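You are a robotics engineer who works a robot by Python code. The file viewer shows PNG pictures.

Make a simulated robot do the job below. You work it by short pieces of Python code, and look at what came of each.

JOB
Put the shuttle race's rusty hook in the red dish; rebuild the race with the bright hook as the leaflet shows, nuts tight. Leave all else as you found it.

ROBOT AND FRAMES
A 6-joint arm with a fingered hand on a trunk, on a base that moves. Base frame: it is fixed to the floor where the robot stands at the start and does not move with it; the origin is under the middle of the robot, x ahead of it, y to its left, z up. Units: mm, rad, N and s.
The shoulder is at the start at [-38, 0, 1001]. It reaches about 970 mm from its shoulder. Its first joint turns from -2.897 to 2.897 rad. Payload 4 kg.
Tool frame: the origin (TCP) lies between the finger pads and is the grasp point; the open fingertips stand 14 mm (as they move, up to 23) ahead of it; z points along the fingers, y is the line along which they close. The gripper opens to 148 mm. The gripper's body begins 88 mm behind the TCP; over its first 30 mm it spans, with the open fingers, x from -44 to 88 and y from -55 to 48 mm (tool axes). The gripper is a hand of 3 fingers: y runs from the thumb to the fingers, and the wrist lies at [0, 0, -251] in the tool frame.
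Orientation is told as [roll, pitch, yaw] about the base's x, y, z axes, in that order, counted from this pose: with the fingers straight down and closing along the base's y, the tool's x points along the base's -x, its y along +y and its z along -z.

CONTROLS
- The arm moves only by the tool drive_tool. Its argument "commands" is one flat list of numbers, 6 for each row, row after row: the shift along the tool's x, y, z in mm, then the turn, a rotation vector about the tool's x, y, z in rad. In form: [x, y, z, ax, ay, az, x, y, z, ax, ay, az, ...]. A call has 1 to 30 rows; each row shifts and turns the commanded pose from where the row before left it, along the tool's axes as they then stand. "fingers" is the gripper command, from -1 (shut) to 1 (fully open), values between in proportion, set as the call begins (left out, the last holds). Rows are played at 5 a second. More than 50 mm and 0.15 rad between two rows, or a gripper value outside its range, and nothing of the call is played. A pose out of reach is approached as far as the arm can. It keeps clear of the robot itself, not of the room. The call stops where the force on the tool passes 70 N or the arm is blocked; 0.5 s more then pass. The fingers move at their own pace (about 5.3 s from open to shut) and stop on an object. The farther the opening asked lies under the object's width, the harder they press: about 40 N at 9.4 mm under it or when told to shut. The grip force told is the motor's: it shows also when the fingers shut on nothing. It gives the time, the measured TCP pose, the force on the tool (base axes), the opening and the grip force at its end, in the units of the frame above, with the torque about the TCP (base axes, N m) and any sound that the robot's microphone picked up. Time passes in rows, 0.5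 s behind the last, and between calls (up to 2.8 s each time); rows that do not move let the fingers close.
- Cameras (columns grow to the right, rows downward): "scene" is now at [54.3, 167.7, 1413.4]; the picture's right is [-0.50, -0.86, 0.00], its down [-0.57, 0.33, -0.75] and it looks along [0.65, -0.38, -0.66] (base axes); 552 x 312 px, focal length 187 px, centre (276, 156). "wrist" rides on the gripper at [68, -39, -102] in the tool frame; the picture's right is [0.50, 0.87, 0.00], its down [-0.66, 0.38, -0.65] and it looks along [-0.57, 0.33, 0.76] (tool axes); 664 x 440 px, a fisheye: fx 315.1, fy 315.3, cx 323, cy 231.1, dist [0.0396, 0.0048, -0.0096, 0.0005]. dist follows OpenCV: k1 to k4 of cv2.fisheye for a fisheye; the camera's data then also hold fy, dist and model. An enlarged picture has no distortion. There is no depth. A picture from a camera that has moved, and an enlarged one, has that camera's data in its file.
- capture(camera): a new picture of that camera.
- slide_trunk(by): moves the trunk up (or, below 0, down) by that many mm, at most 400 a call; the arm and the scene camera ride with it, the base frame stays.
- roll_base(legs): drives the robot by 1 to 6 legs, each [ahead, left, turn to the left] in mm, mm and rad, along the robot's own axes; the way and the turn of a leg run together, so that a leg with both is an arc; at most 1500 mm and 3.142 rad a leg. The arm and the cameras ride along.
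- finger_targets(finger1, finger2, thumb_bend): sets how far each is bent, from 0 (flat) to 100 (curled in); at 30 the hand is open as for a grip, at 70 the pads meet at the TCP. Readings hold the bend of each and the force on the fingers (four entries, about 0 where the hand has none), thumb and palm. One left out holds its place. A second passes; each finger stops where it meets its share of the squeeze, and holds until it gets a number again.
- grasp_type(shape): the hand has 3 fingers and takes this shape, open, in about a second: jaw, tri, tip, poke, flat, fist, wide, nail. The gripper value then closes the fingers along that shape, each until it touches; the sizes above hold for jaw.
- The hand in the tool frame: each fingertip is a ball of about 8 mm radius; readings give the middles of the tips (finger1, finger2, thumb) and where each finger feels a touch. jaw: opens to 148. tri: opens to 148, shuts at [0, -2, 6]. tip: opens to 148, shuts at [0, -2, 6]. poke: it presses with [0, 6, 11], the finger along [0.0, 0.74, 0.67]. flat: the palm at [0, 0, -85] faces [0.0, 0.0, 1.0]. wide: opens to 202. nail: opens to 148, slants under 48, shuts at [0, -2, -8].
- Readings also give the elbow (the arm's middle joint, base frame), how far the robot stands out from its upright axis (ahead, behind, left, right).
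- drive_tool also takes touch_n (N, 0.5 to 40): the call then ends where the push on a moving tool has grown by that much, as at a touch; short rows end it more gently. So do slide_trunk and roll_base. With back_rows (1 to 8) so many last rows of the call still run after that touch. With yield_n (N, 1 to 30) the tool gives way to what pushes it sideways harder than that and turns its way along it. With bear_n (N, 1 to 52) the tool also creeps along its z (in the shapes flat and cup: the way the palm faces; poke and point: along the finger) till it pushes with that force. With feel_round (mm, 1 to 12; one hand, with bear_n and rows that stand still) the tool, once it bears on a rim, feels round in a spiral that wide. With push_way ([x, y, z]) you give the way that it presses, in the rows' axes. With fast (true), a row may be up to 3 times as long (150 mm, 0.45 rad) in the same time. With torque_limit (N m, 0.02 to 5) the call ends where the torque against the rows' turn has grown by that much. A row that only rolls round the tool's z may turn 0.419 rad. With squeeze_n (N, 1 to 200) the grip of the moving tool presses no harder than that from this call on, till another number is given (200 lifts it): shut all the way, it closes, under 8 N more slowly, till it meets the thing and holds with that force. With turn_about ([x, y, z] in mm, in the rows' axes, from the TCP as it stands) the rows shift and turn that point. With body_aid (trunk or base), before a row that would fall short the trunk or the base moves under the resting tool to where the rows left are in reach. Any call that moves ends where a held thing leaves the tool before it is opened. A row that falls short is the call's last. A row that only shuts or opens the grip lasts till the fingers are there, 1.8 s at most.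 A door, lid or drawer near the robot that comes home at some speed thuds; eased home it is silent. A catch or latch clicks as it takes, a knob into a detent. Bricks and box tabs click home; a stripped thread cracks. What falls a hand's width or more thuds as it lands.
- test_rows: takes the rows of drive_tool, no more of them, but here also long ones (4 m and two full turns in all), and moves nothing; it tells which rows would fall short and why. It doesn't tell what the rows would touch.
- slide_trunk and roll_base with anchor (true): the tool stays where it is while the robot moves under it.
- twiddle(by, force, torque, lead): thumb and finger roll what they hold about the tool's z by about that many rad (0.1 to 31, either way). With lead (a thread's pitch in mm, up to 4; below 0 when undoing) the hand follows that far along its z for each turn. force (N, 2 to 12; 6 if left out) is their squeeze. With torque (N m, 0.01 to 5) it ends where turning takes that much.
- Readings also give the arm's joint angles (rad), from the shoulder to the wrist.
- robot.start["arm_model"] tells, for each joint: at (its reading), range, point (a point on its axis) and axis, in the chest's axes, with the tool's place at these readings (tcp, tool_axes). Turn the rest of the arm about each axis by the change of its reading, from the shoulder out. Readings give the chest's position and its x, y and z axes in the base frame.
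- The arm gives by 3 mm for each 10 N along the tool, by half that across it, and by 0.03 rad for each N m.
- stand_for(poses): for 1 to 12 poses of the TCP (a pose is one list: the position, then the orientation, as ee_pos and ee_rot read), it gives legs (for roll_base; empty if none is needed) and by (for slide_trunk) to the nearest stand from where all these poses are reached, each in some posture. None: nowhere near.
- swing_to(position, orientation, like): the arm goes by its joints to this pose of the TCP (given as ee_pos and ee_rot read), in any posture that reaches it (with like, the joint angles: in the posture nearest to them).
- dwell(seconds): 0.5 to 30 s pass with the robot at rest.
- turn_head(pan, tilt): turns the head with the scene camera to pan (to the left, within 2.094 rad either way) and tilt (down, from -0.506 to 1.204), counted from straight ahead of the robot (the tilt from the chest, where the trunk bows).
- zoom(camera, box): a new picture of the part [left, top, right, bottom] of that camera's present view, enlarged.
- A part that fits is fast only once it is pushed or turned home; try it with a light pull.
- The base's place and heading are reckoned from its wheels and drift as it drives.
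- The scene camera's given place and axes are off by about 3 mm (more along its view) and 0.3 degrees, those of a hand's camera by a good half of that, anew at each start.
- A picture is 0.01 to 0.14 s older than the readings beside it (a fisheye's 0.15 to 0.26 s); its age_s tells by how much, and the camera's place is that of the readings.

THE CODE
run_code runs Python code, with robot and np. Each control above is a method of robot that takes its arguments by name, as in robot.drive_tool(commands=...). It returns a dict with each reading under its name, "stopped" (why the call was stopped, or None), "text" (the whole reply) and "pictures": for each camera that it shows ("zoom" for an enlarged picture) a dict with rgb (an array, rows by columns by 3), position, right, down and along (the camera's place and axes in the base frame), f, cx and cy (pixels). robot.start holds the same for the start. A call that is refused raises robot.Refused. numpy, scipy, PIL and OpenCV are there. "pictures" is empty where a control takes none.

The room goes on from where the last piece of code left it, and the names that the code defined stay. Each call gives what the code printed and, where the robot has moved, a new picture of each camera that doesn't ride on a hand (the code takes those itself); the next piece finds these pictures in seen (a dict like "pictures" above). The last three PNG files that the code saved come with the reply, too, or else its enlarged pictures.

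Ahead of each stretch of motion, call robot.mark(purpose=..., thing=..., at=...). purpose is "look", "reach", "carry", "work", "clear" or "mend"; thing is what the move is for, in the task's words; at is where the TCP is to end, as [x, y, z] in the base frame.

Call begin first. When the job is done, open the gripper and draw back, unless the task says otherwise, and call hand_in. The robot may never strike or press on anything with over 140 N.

Request:
begin()

```text
The code runs in /workdir/runs/start0.
time: 0.0
ee_pos: [333.0, -330.1, 1011.8]
ee_rot: [0.001, -0.002, 0.001]
wrist_force: [0.0, 0.7, -0.2]
ft_torque: [0.0, 0.0, -0.01]
opening: 148.0
grasp_force: 0.2
shape: jaw
bend: [30.0, 30.0, 30.0]
finger forces: [0.1, 0.0, 0.1, 0.0, 0.0, 0.0]
fingertips: [[70.8, 40.3, 5.2], [-71.0, 41.3, 5.0], [0.7, -82.4, 5.9]]
joint angles: [0.813, 0.192, 0.0, 1.581, 0.152, 1.236, -2.424]
elbow: [105.3, -79.6, 1341.6]
trunk travel left (down, up): [-151.0, 166.0]
robot x, y, heading: [2.0, -1.7, -0.001]
stands out: [416.0, 316.0, 362.0, 421.0]
chest position: [-66.8, 1.1, 1006.6]
chest axes: [[0.9806, 0.0, -0.1958], [0.0, 1.0, 0.0], [0.1958, 0.0, 0.9806]]
head pan, tilt: [-0.529, 0.724]
at 0 s; pictures: scene
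```

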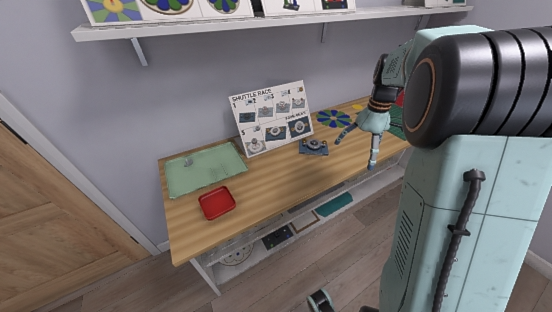

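```python
from PIL import Image
import cv2
print(robot.start.keys())
print(robot.start['arm_model'])
def sv(p,name,s=1):
    im=Image.fromarray(p['rgb'])
    if s!=1: im=im.resize((int(im.width*s),int(im.height*s)),Image.LANCZOS)
    im.save(name)
def zm(cam,box,name,s=1):
    r=robot.zoom(camera=cam,box=box); p=r['pictures']['zoom']; sv(p,name,s); return p
p=robot.start['pictures']['scene']
print({k:v for k,v in p.items() if k!='rgb'})
z1=zm('scene',[222,72,322,162],'z1.png')
z2=zm('scene',[285,125,345,170],'z2.png')
z3=zm('scene',[155,135,265,225],'z3.png')
print({k:v for k,v in z1.items() if k!='rgb'}, z1['rgb'].shape)
```

```text
dict_keys(['stopped', 'text', 'time', 'ee_pos', 'ee_rot', 'wrist_force', 'ft_torque', 'opening', 'grasp_force', 'shape', 'bend', 'finger forces', 'fingertips', 'joint angles', 'elbow', 'trunk travel left (down, up)', 'robot x, y, heading', 'stands out', 'chest position', 'chest axes', 'head pan, tilt', 'pictures', 'arm_model'])
{'at': [0.8128, 0.19199, 0.0, 1.5804, 0.15115, 1.23622, -2.42391], 'range': [[-2.86234, 2.86234], [-1.46608, 2.05949], [0.0, 0.0], [0.03491, 2.56563], [-2.86234, 2.86234], [-2.00713, 2.00713], [-3.00197, 3.00197]], 'point': [[30.0, 0.0, -167.5], [30.0, 0.0, 0.0], [44.7, -15.6, 110.3], [104.8, -79.0, 360.3], [184.5, -163.2, 375.4], [342.8, -330.4, 328.3], [356.5, -330.4, 259.6]], 'axis': [[0.0, 0.0, -1.0], [0.7262, 0.6874, 0.0], [0.0, 0.0, 0.0], [0.7262, 0.6874, 0.0], [0.6735, -0.7115, -0.2004], [0.7387, 0.6577, 0.1476], [0.1959, 0.0, -0.9806]], 'slides': [False, False, False, False, False, False, False], 'tcp': [391.9, -330.4, 82.4], 'tool_axes': [[-0.9806, 0.0, -0.1959], [0.0, 1.0, 0.0], [0.1959, 0.0, -0.9806]]}
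{'position': array([  54.3,  167.7, 1413.4]), 'right': array([-0.504 , -0.8637,  0.    ]), 'down': array([-0.5724,  0.334 , -0.7489]), 'along': array([ 0.6468, -0.3774, -0.6627]), 'f': 186.8, 'cx': 276.0, 'cy': 156.0, 'age_s': 0.034}
{'position': array([  54.3,  167.7, 1413.4]), 'right': array([-0.504 , -0.8637,  0.    ]), 'down': array([-0.5724,  0.334 , -0.7489]), 'along': array([ 0.6468, -0.3774, -0.6627]), 'f': 647.6, 'cx': 289.9, 'cy': 291.2, 'age_s': 0.034} (312, 552, 3)
at 0 s; pictures: z1.png, z2.png, z3.png
```

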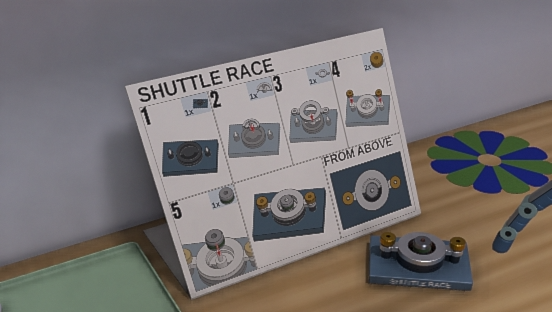

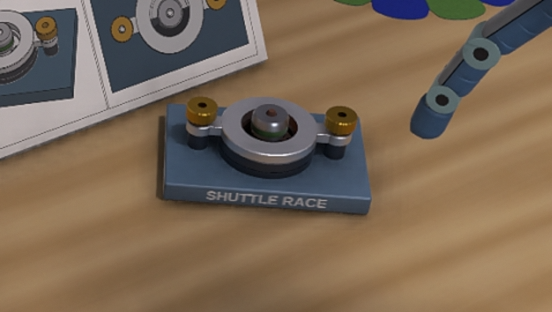

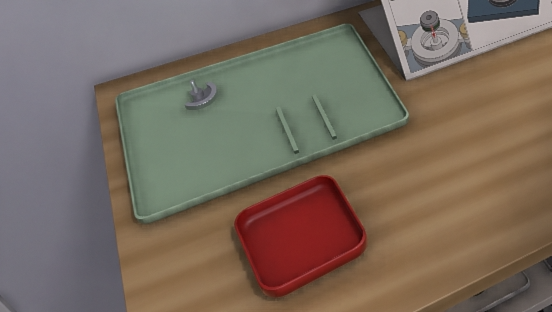

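```python
za=zm('scene',[228,88,280,126],'z1.png',2)
zb=zm('scene',[268,80,312,118],'z2.png',2)
zc=zm('scene',[236,120,290,158],'z3.png',2)
print(za['f'],zb['f'],zc['f'])
```

```text
1533.8 1533.8 1533.8
at 0 s; pictures: z1.png, z2.png, z3.png
```

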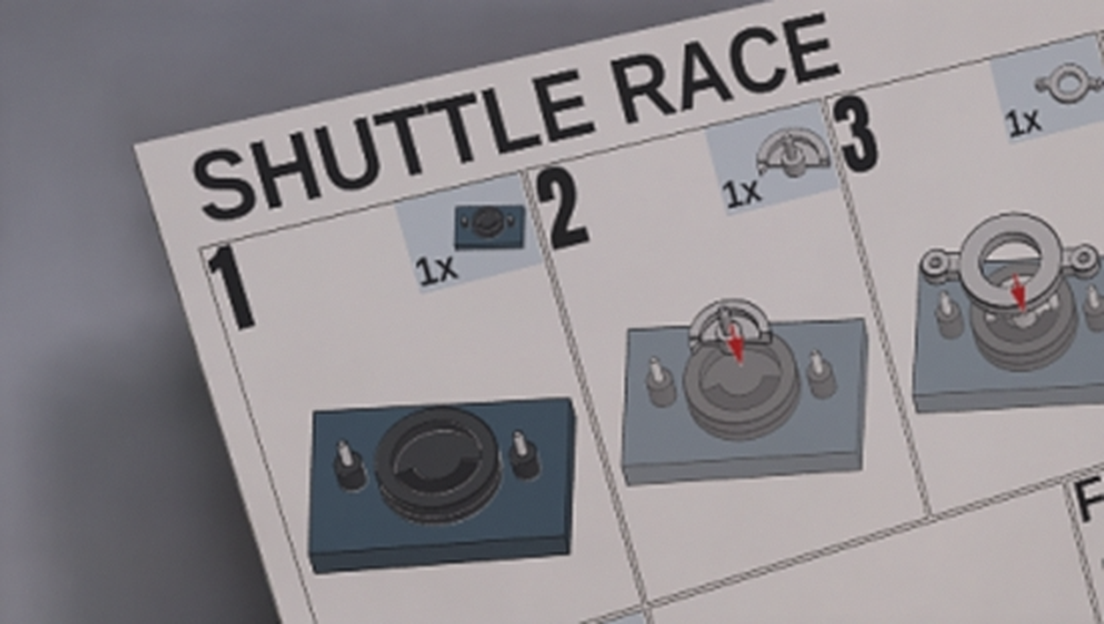

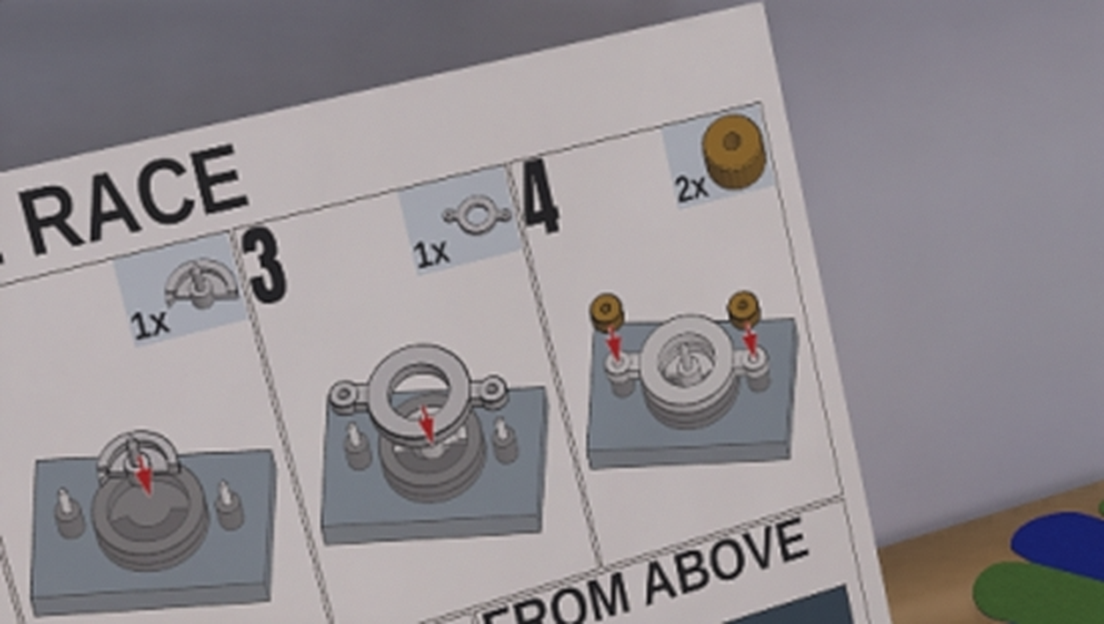

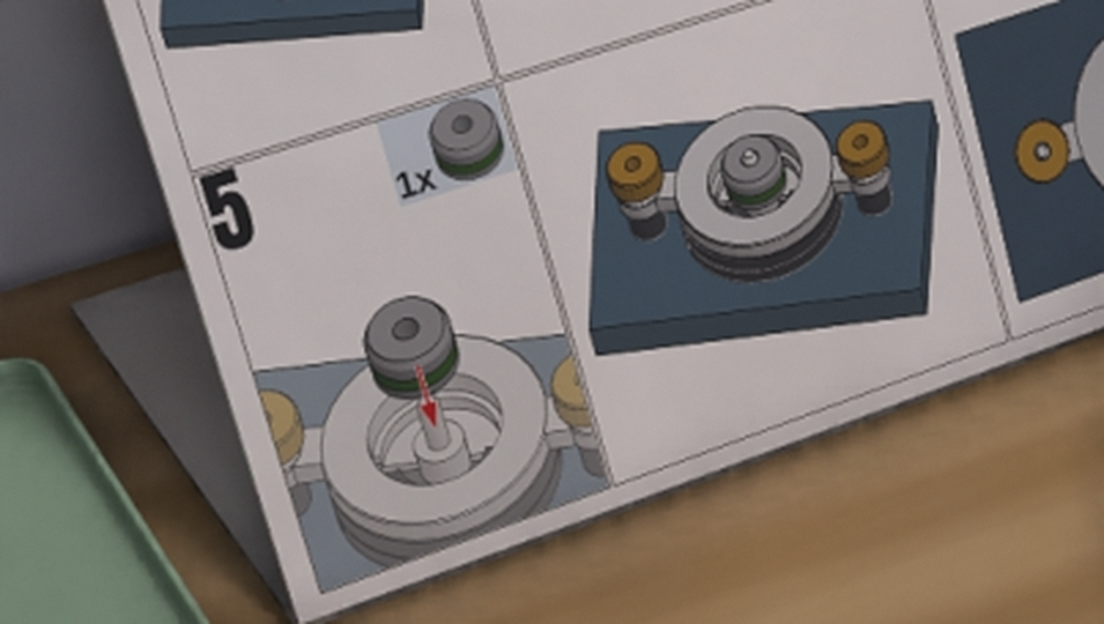

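```python
za=zm('scene',[280,112,320,144],'z1.png',2)
zb=zm('scene',[294,132,334,162],'z2.png',2)
zc=zm('scene',[170,148,210,176],'z3.png',2)
ZS_race0=zb; ZS_hook0=zc
w=robot.capture(camera='wrist')['pictures']['wrist']; print({k:v for k,v in w.items() if k!='rgb'})
```

```text
{'position': array([ 265.3, -370.7, 1113.4]), 'right': array([-5.002e-01,  8.659e-01, -3.000e-04]), 'down': array([0.654 , 0.3781, 0.6553]), 'along': array([ 0.5675,  0.3276, -0.7554]), 'f': 315.1, 'cx': 323.0, 'cy': 231.1, 'fy': 315.3, 'dist': array([ 0.0396,  0.0048, -0.0096,  0.0005]), 'model': 'fisheye', 'age_s': 0.192}
at 0 s; pictures: z1.png, z2.png, z3.png
```

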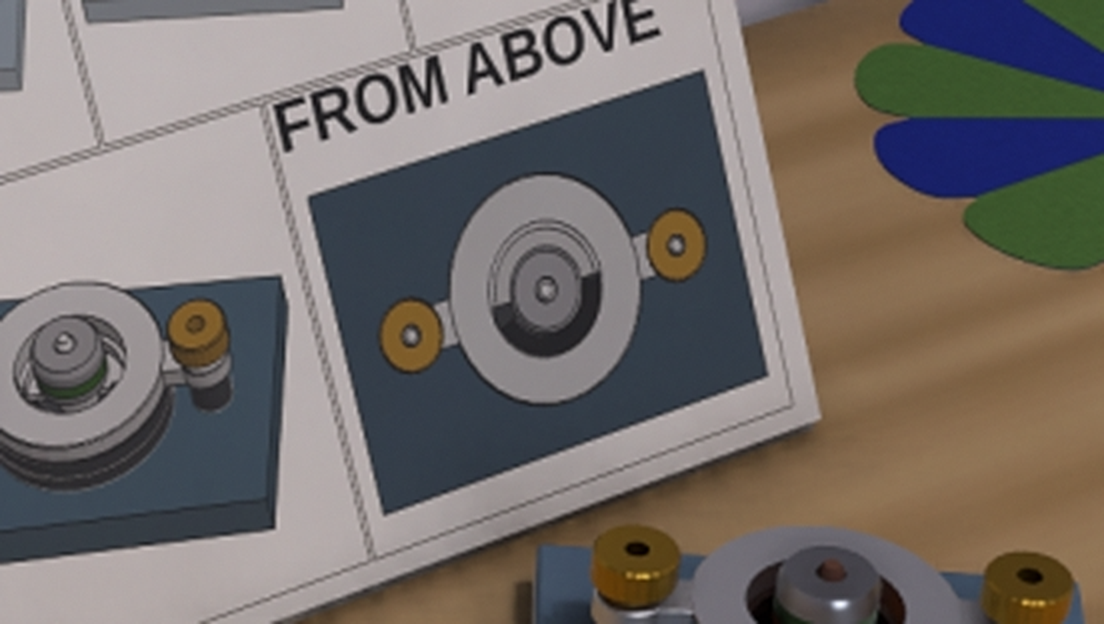

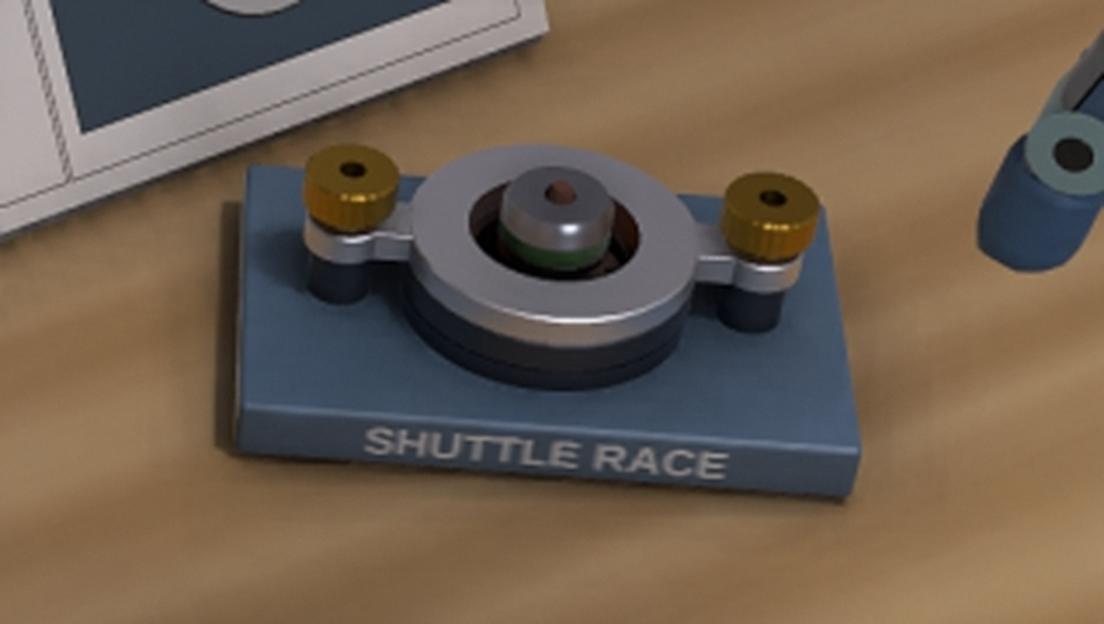

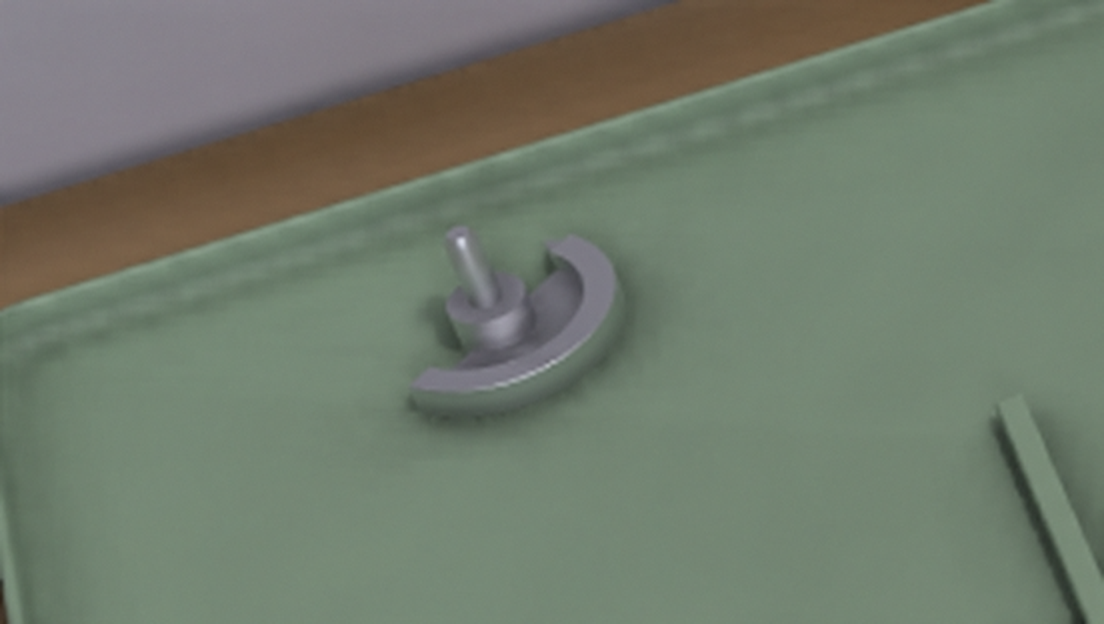

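```python
sv(w,'w.png',2); sv(robot.start['pictures']['scene'],'s.png',3)
```

```text
at 0 s; pictures: w.png, s.png
```

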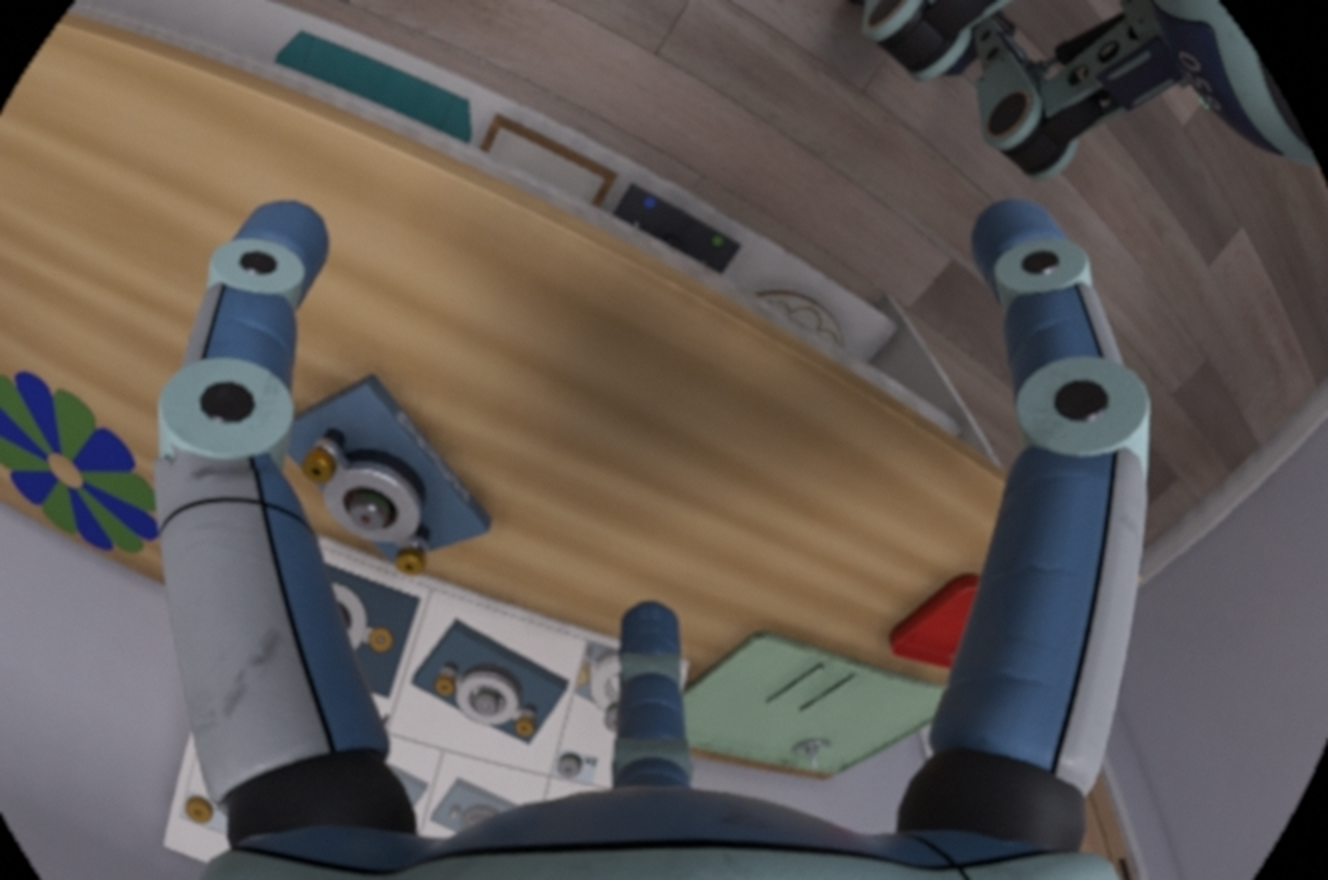

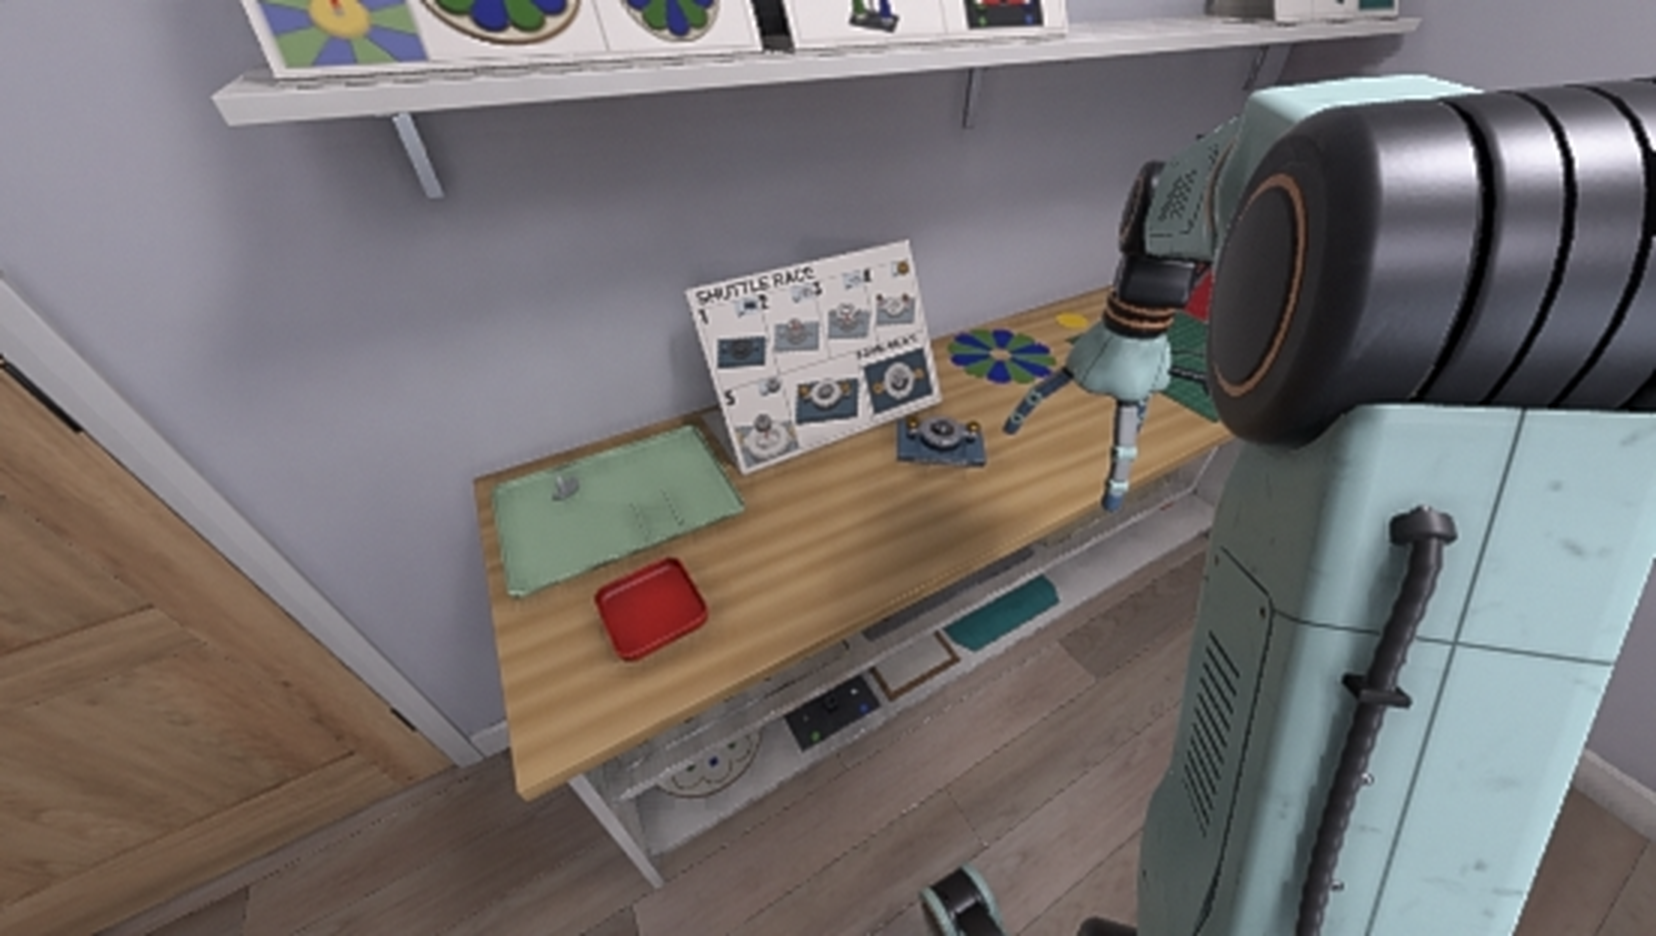

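```python
ZW_race0=zm('wrist',[125,175,265,305],'z1.png',2)
ZW_tray0=zm('wrist',[340,300,480,400],'z2.png',2)
for p in (ZW_race0,ZW_tray0,ZS_race0): print({k:v for k,v in p.items() if k!='rgb'},p['rgb'].shape)
```

```text
{'position': array([ 265.3, -370.7, 1113.4]), 'right': array([-5.002e-01,  8.659e-01, -3.000e-04]), 'down': array([0.654 , 0.3781, 0.6553]), 'along': array([ 0.5675,  0.3276, -0.7554]), 'f': 1229.3, 'cx': 892.3, 'cy': 290.6, 'age_s': 0.192} (664, 664, 3)
{'position': array([ 265.3, -370.7, 1113.4]), 'right': array([-5.002e-01,  8.659e-01, -3.000e-04]), 'down': array([0.654 , 0.3781, 0.6553]), 'along': array([ 0.5675,  0.3276, -0.7554]), 'f': 1232.3, 'cx': -67.9, 'cy': -198.1, 'age_s': 0.192} (664, 664, 3)
{'position': array([  54.3,  167.7, 1413.4]), 'right': array([-0.504 , -0.8637,  0.    ]), 'down': array([-0.5724,  0.334 , -0.7489]), 'along': array([ 0.6468, -0.3774, -0.6627]), 'f': 1942.8, 'cx': -119.2, 'cy': 249.6, 'age_s': 0.034} (312, 552, 3)
at 0 s; pictures: z1.png, z2.png
```

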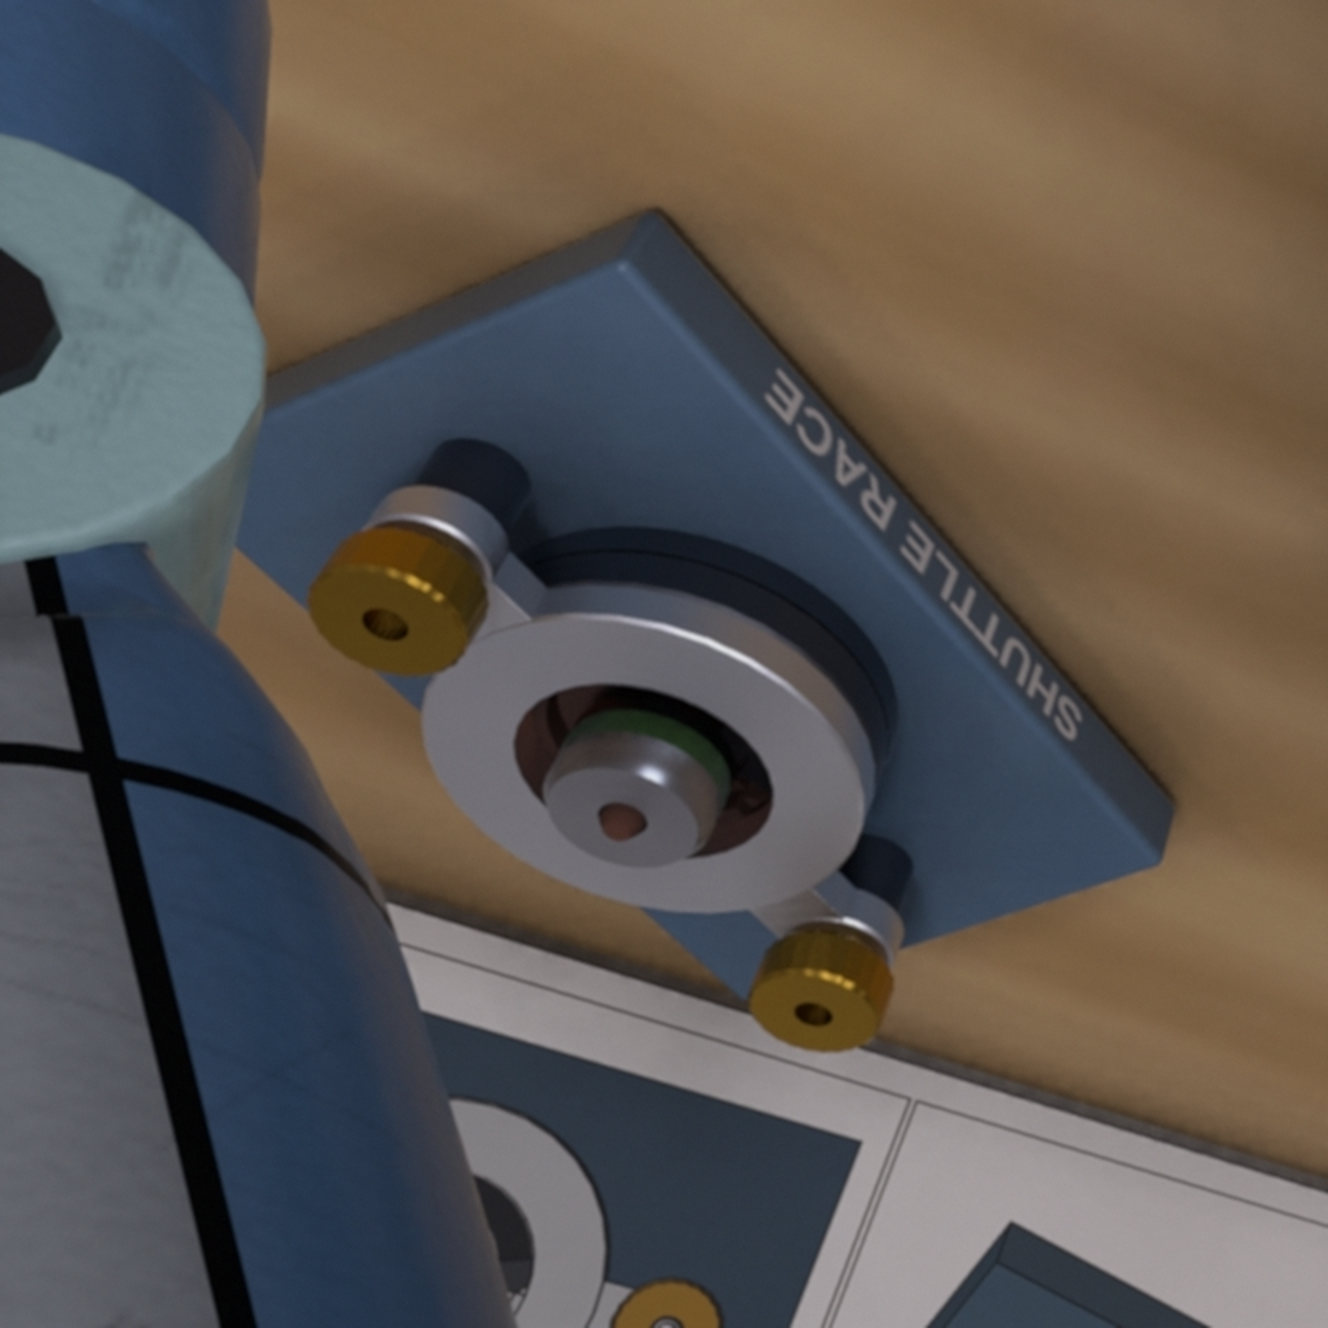

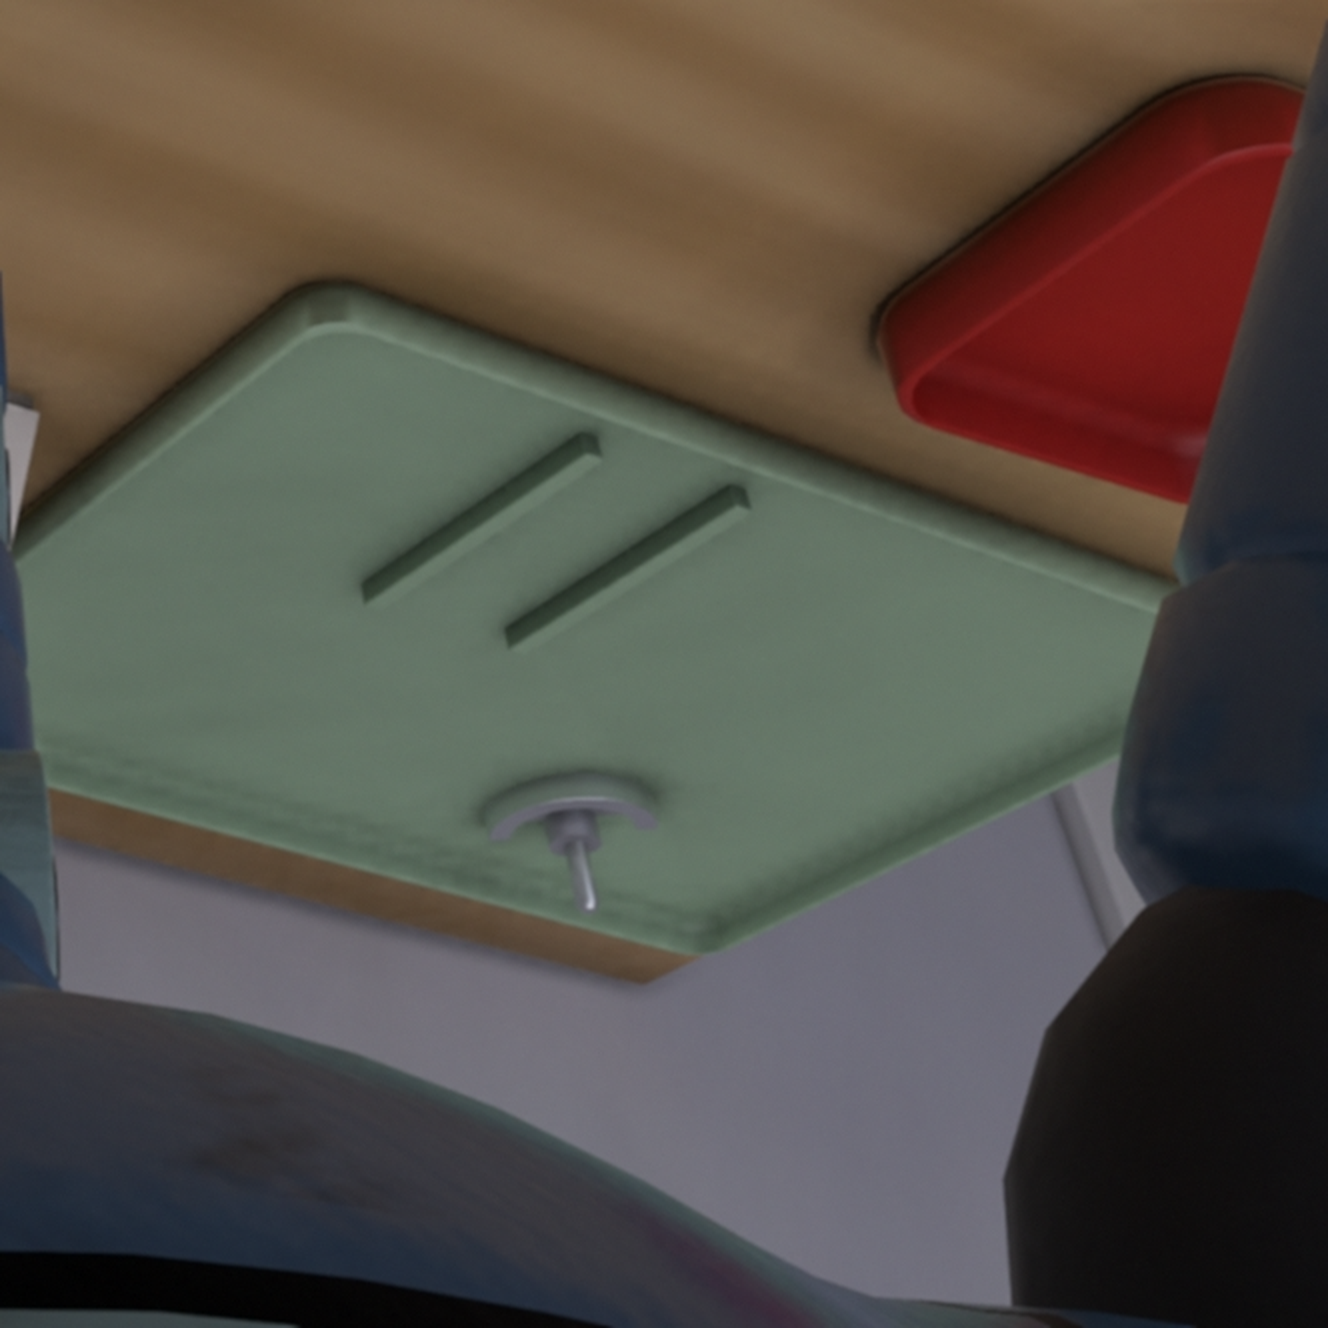

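```python
from scipy.spatial.transform import Rotation as Rot
np.set_printoptions(precision=2,suppress=True,linewidth=160)
def ray(p,u,v,s=1):
    # u,v in picture scaled by s
    u=(u+0.5)/s-0.5; v=(v+0.5)/s-0.5
    if p.get('model')=='fisheye':
        K=np.array([[p['f'],0,p['cx']],[0,p['fy'],p['cy']],[0,0,1]])
        x,y=cv2.fisheye.undistortPoints(np.array([[[u,v]]],float),K,np.array(p['dist']))[0,0]
    else:
        x=(u-p['cx'])/p['f']; y=(v-p['cy'])/p['f']
    d=x*np.array(p['right'])+y*np.array(p['down'])+np.array(p['along'])
    return np.array(p['position'],float),d/np.linalg.norm(d)
def proj(p,X,s=1):
    X=np.atleast_2d(X)-p['position']
    M=np.linalg.inv(np.array([p['right'],p['down'],p['along']]).T)
    c=X@M.T
    if p.get('model')=='fisheye':
        K=np.array([[p['f'],0,p['cx']],[0,p['fy'],p['cy']],[0,0,1]])
        uv=cv2.fisheye.distortPoints((c[:,:2]/c[:,2:])[None],K,np.array(p['dist']))[0]
    else:
        uv=c[:,:2]/c[:,2:]*p['f']+[p['cx'],p['cy']]
    return (uv+0.5)*s-0.5
def tri(*rays):
    A=np.zeros((3,3));b=np.zeros(3)
    for o,d in rays:
        M=np.eye(3)-np.outer(d,d);A+=M;b+=M@o
    X=np.linalg.solve(A,b)
    return X,[round(float(np.linalg.norm(np.cross(X-o,d))),2) for o,d in rays]
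def onz(r,z):
    o,d=r; return o+d*(z-o[2])/d[2]
S=ZS_race0;W=ZW_race0
for n,a,b in [('nutL',(352,169),(813,1014)),('nutR',(772,197),(385,624)),('pin',(561,187),(620,826)),('cFR top',(859,449),(623,266)),('cFL top',(243,406),(1162,862)),('cFR bot',(849,497),(657,208)),('cFL bot',(238,451),(1174,802))]:
    print(n,*tri(ray(S,*a,2),ray(W,*b,2)))
print('hook pin',*tri(ray(ZS_hook0,458,233,2),ray(ZW_tray0,587,906,2)))
print('rail far',*tri(ray(ZS_hook0,1010,400,2),ray(ZW_tray0,514,651,2)))
```

```text
nutL [ 648.89 -348.5   836.17] [1.4, 1.4]
nutR [ 587.35 -430.05  837.19] [0.94, 0.94]
pin [ 617.71 -389.23  835.43] [1.39, 1.39]
cFR top [ 534.43 -419.35  800.34] [0.47, 0.47]
cFL top [ 622.78 -300.75  798.79] [1.4, 1.4]
cFR bot [ 534.05 -419.65  784.94] [0.55, 0.55]
cFL bot [ 623.38 -301.33  783.22] [1.64, 1.64]
hook pin [835.94 207.7  813.  ] [4.05, 4.05]
rail far [754.07 117.76 789.81] [2.8, 2.8]
at 0 s; pictures: none, as the robot has not moved
```

```python
S0=robot.start['pictures']['scene']
for n,uv in [('table FL',(520,792)),('table BL',(474,481)),('table front mid',(1000,548)),('table front R',(1225,432)),('tray FL',(512,598)),('tray FR',(746,510)),('tray BR',(696,427)),('tray BL',(492,487)),('dish',(652,612)),('leaf BL',(743,473)),('leaf BR',(942,403))]:
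    print(n,onz(ray(S0,*uv,3),784))
def topdown(p,z,x0,x1,y0,y1,res=1.0,grid=50):
    # picture: up = +x, left = +y
    xs=np.arange(x1,x0,-res); ys=np.arange(y1,y0,-res)
    X,Y=np.meshgrid(xs,ys,indexing='ij')
    P=np.stack([X.ravel(),Y.ravel(),np.full(X.size,z)],1)
    uv=proj(p,P).astype(np.float32)
    im=cv2.remap(p['rgb'],uv[:,0].reshape(X.shape),uv[:,1].reshape(X.shape),cv2.INTER_CUBIC)
    im=np.ascontiguousarray(im)
    if grid:
        for x in np.arange(np.ceil(x0/grid)*grid,x1,grid):
            r=int(round((x1-x)/res)); cv2.line(im,(0,r),(12,r),(255,255,0),1); cv2.putText(im,str(int(x)),(14,r+4),0,0.4,(255,255,0),1)
            for y in np.arange(np.ceil(y0/grid)*grid,y1,grid):
                c=int(round((y1-y)/res)); cv2.drawMarker(im,(c,r),(255,255,0),cv2.MARKER_CROSS,5,1)
        for y in np.arange(np.ceil(y0/grid)*grid,y1,grid):
            c=int(round((y1-y)/res)); cv2.putText(im,str(int(y)),(c-14,12),0,0.4,(255,255,0),1)
    return im
ZS_all=zm('scene',[140,90,400,270],'z1.png',2)
Image.fromarray(topdown(ZS_all,784,300,950,-650,450,1)).save('td.png')
for poses in ([[618,-389,830,0,0,0]],[[618,-389,830,0,0,0],[836,208,800,0,0,0]],[[618,-389,830,0,0,0],[836,208,800,0,0,0],[587,-430,830,0,0,0],[836,208,880,0,0,0]]):
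    print(robot.stand_for(poses=poses))
```

```text
table FL [396.38 335.26 784.  ]
table BL [938.78 331.73 784.  ]
table front mid [ 392.09 -318.82  784.  ]
table front R [ 391.39 -868.66  784.  ]
tray FL [657.35 309.43 784.  ]
tray FR [650.43 -29.71 784.  ]
tray BR [894.07 -37.18 784.  ]
tray BL [908.   307.66 784.  ]
dish [540.78 153.42 784.  ]
leaf BL [732.7  -60.74 784.  ]
leaf BR [ 725.43 -479.66  784.  ]
{'stopped': None, 'text': 'legs: [[150.0, -150.0, 0.0]]\nby: 0.0', 'legs': [[150.0, -150.0, 0.0]], 'by': 0.0, 'pictures': {}}
{'stopped': None, 'text': 'legs: None\nby: None', 'legs': None, 'by': None, 'pictures': {}}
{'stopped': None, 'text': 'legs: None\nby: None', 'legs': None, 'by': None, 'pictures': {}}
at 0 s; pictures: scene, z1.png, td.png
```

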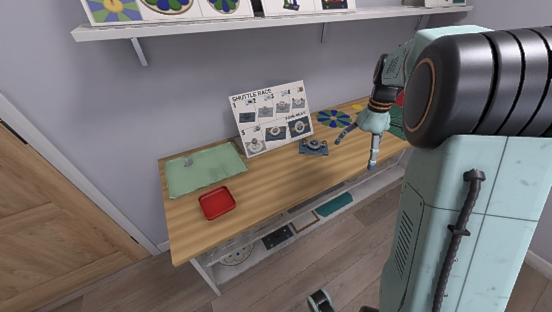

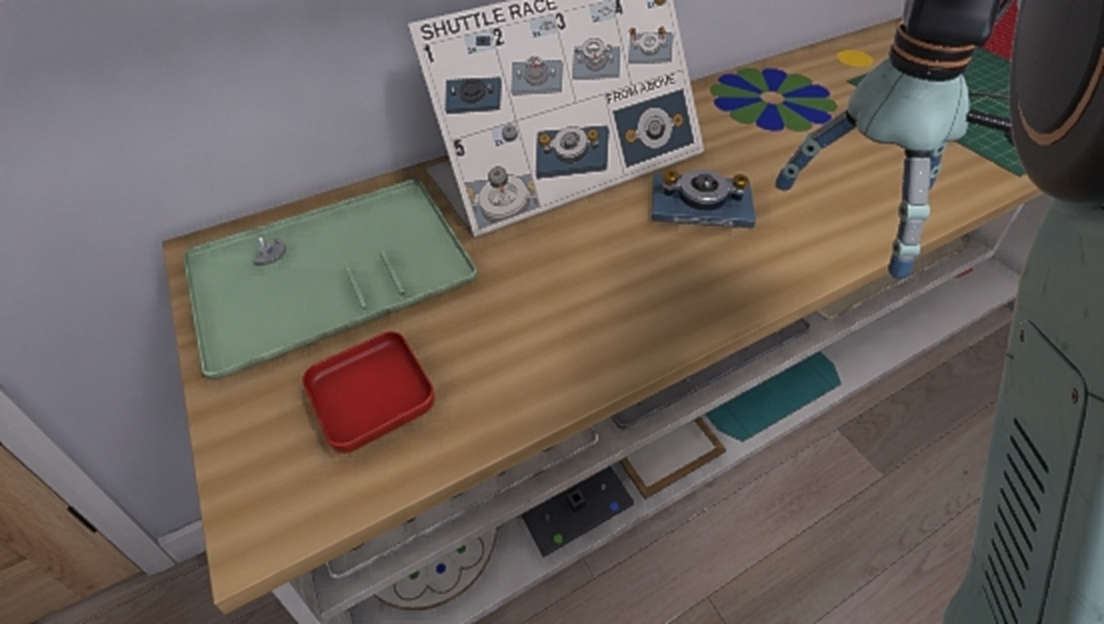

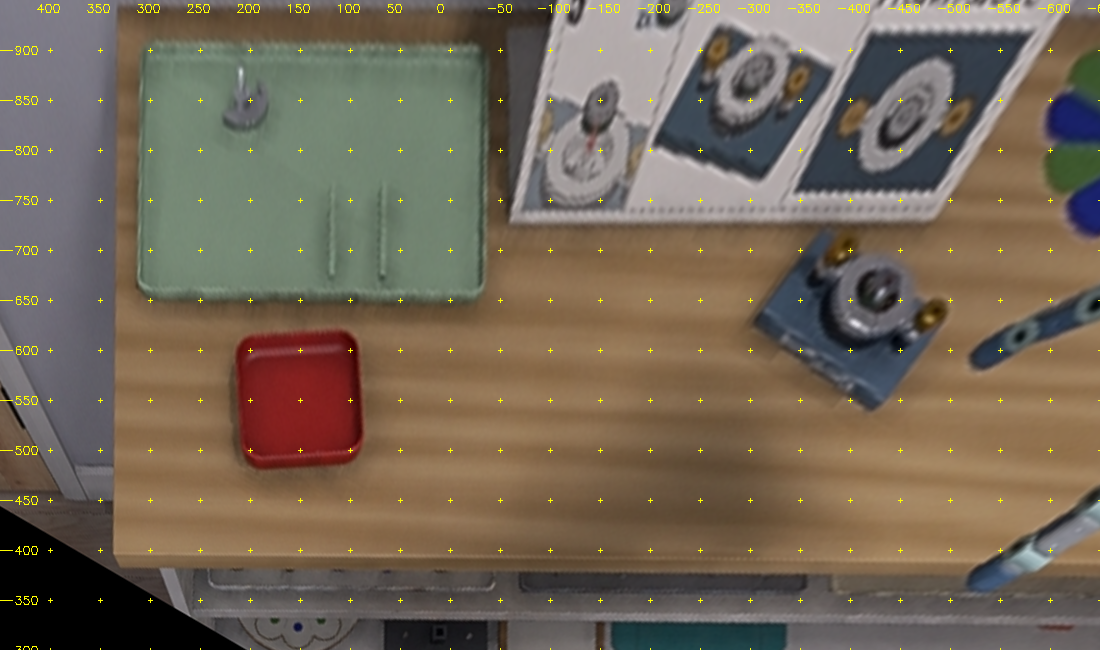

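```python
for poses in ([[836,208,800,0,0,0]],[[836,208,800,0,0,0],[836,208,880,0,0,0]],[[715,90,800,0,0,0]],[[715,90,800,0,0,0],[618,-389,830,0,0,0]],[[540,150,800,0,0,0],[618,-389,830,0,0,0]],[[649,-348,830,0,0,0],[587,-430,830,0,0,0],[649,-348,900,0,0,0]]):
    print(poses,robot.stand_for(poses=poses)['text'])
ZS_u=zm('scene',[170,200,400,312],'z1.png',2)
ZW_u=zm('wrist',[400,0,664,240],'z2.png',2)
print(onz(ray(S0,660,888,3),0))
```

```text
[[836, 208, 800, 0, 0, 0]] legs: [[525.0, 675.0, 0.0]]
by: 0.0
[[836, 208, 800, 0, 0, 0], [836, 208, 880, 0, 0, 0]] legs: [[600.0, 675.0, 0.0]]
by: 0.0
[[715, 90, 800, 0, 0, 0]] legs: [[150.0, 75.0, 0.0]]
by: 100.0
[[715, 90, 800, 0, 0, 0], [618, -389, 830, 0, 0, 0]] legs: [[150.0, -75.0, 0.0]]
by: 100.0
[[540, 150, 800, 0, 0, 0], [618, -389, 830, 0, 0, 0]] legs: [[150.0, -150.0, 0.0]]
by: 0.0
[[649, -348, 830, 0, 0, 0], [587, -430, 830, 0, 0, 0], [649, -348, 900, 0, 0, 0]] legs: [[150.0, -150.0, 0.0]]
by: 100.0
[482.98 321.21   0.  ]
at 0 s; pictures: scene, z1.png, z2.png
```

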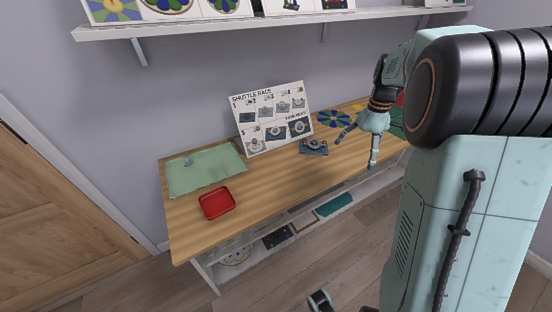

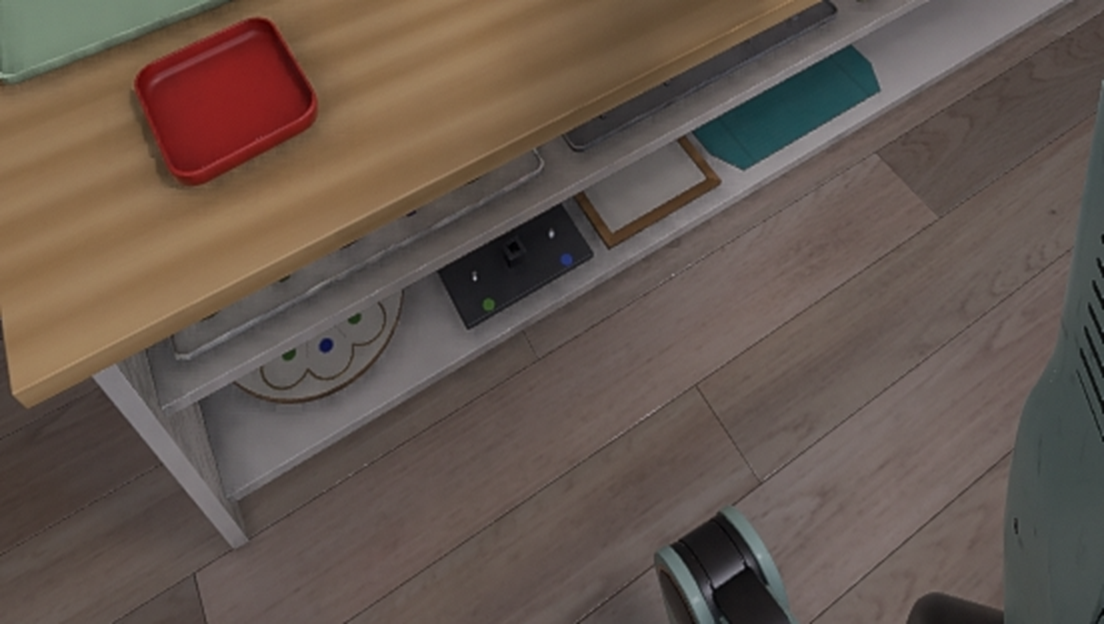

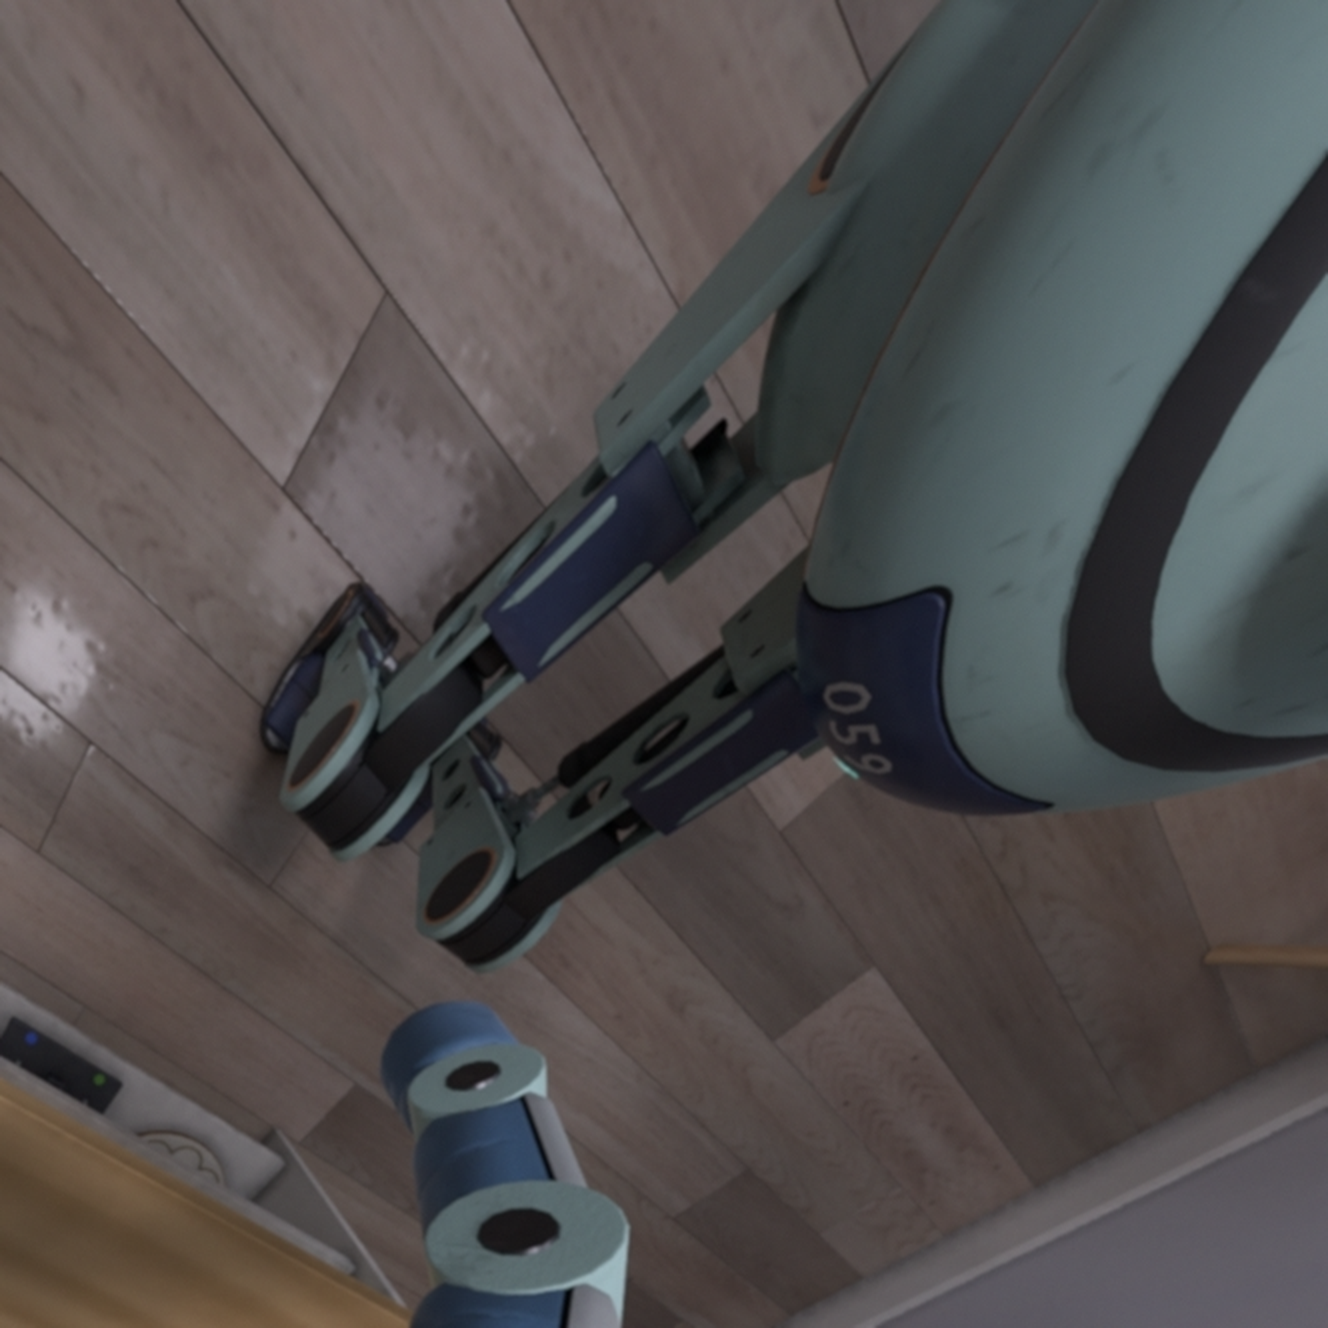

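```python
def ony(r,y):
    o,d=r; return o+d*(y-o[1])/d[1]
def onx(r,x):
    o,d=r; return o+d*(x-o[0])/d[0]
print('knee',tri(ray(ZS_u,715,540,2),ray(ZW_u,480,935,2)))
for uv in [(850,730),(848,768),(800,620),(803,690),(830,755),(900,805),(1000,812)]:
    print(uv,ony(ray(ZW_u,*uv,2),0),ony(ray(ZW_u,*uv,2),-50))
# wall shelf
for uv in [(212,96),(228,124),(250,72),(440,196),(400,118),(968,126),(975,70)]:
    print(uv,onx(ray(S0,*uv,3),945),onx(ray(S0,*uv,3),750))
AM=robot.start['arm_model']
def fk_chest(q):
    T=np.eye(4)
    pts=[]
    for i in range(7):
        a=np.array(AM['axis'][i]);p=np.array(AM['point'][i])
        pts.append((T@np.r_[p,1])[:3])
        if np.linalg.norm(a)<0.5: continue
        R=Rot.from_rotvec(a/np.linalg.norm(a)*(q[i]-AM['at'][i])).as_matrix()
        M=np.eye(4);M[:3,:3]=R;M[:3,3]=p-R@p
        T=T@M
    return (T@np.r_[AM['tcp'],1])[:3],T[:3,:3]@np.array(AM['tool_axes']).T,pts
for e in [0.035,0.1,0.2,0.3,0.4,0.6,0.8,1.0]:
    q=list(AM['at']);q[3]=e
    _,_,pts=fk_chest(q);print(e,np.linalg.norm(pts[5]-pts[1]))
ZW_b=zm('wrist',[520,0,664,144],'z2.png',1)
```

```text
knee (array([150.84, -44.73, 598.91]), [25.89, 25.89])
(850, 730) [ 30.26   0.   669.35] [ 61.96 -50.   729.24]
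(848, 768) [ 47.99   0.   690.32] [ 77.3  -50.   747.39]
(800, 620) [-30.94   0.   563.81] [  9.02 -50.   637.94]
(803, 690) [  8.2    0.   615.39] [ 42.88 -50.   682.56]
(830, 755) [ 41.78   0.   673.11] [ 71.93 -50.   732.5 ]
(900, 805) [ 63.84   0.   734.6 ] [ 91.02 -50.   785.69]
(1000, 812) [ 65.16   0.   776.06] [ 92.16 -50.   821.56]
(212, 96) [ 945.    365.36 1320.97] [ 750.    322.09 1341.21]
(228, 124) [ 945.    366.27 1296.75] [ 750.    322.8  1322.28]
(250, 72) [ 945.    325.31 1338.57] [ 750.    290.81 1354.95]
(440, 196) [ 945.    209.2  1205.39] [ 750.    200.11 1250.93]
(400, 118) [ 945.    215.46 1289.42] [ 750.    205.   1316.56]
(968, 126) [ 945.   -645.31 1204.72] [ 750.   -467.31 1250.41]
(975, 70) [ 945.   -643.09 1288.45] [ 750.   -465.58 1315.8 ]
0.035 721.2435964166383
0.1 722.9239862677156
0.2 724.0202859217032
0.3 723.3097580298045
0.4 720.7941869514085
0.6 710.3777042197821
0.8 692.8754351190256
1.0 668.4632016820918
at 0 s; pictures: z2.png
```

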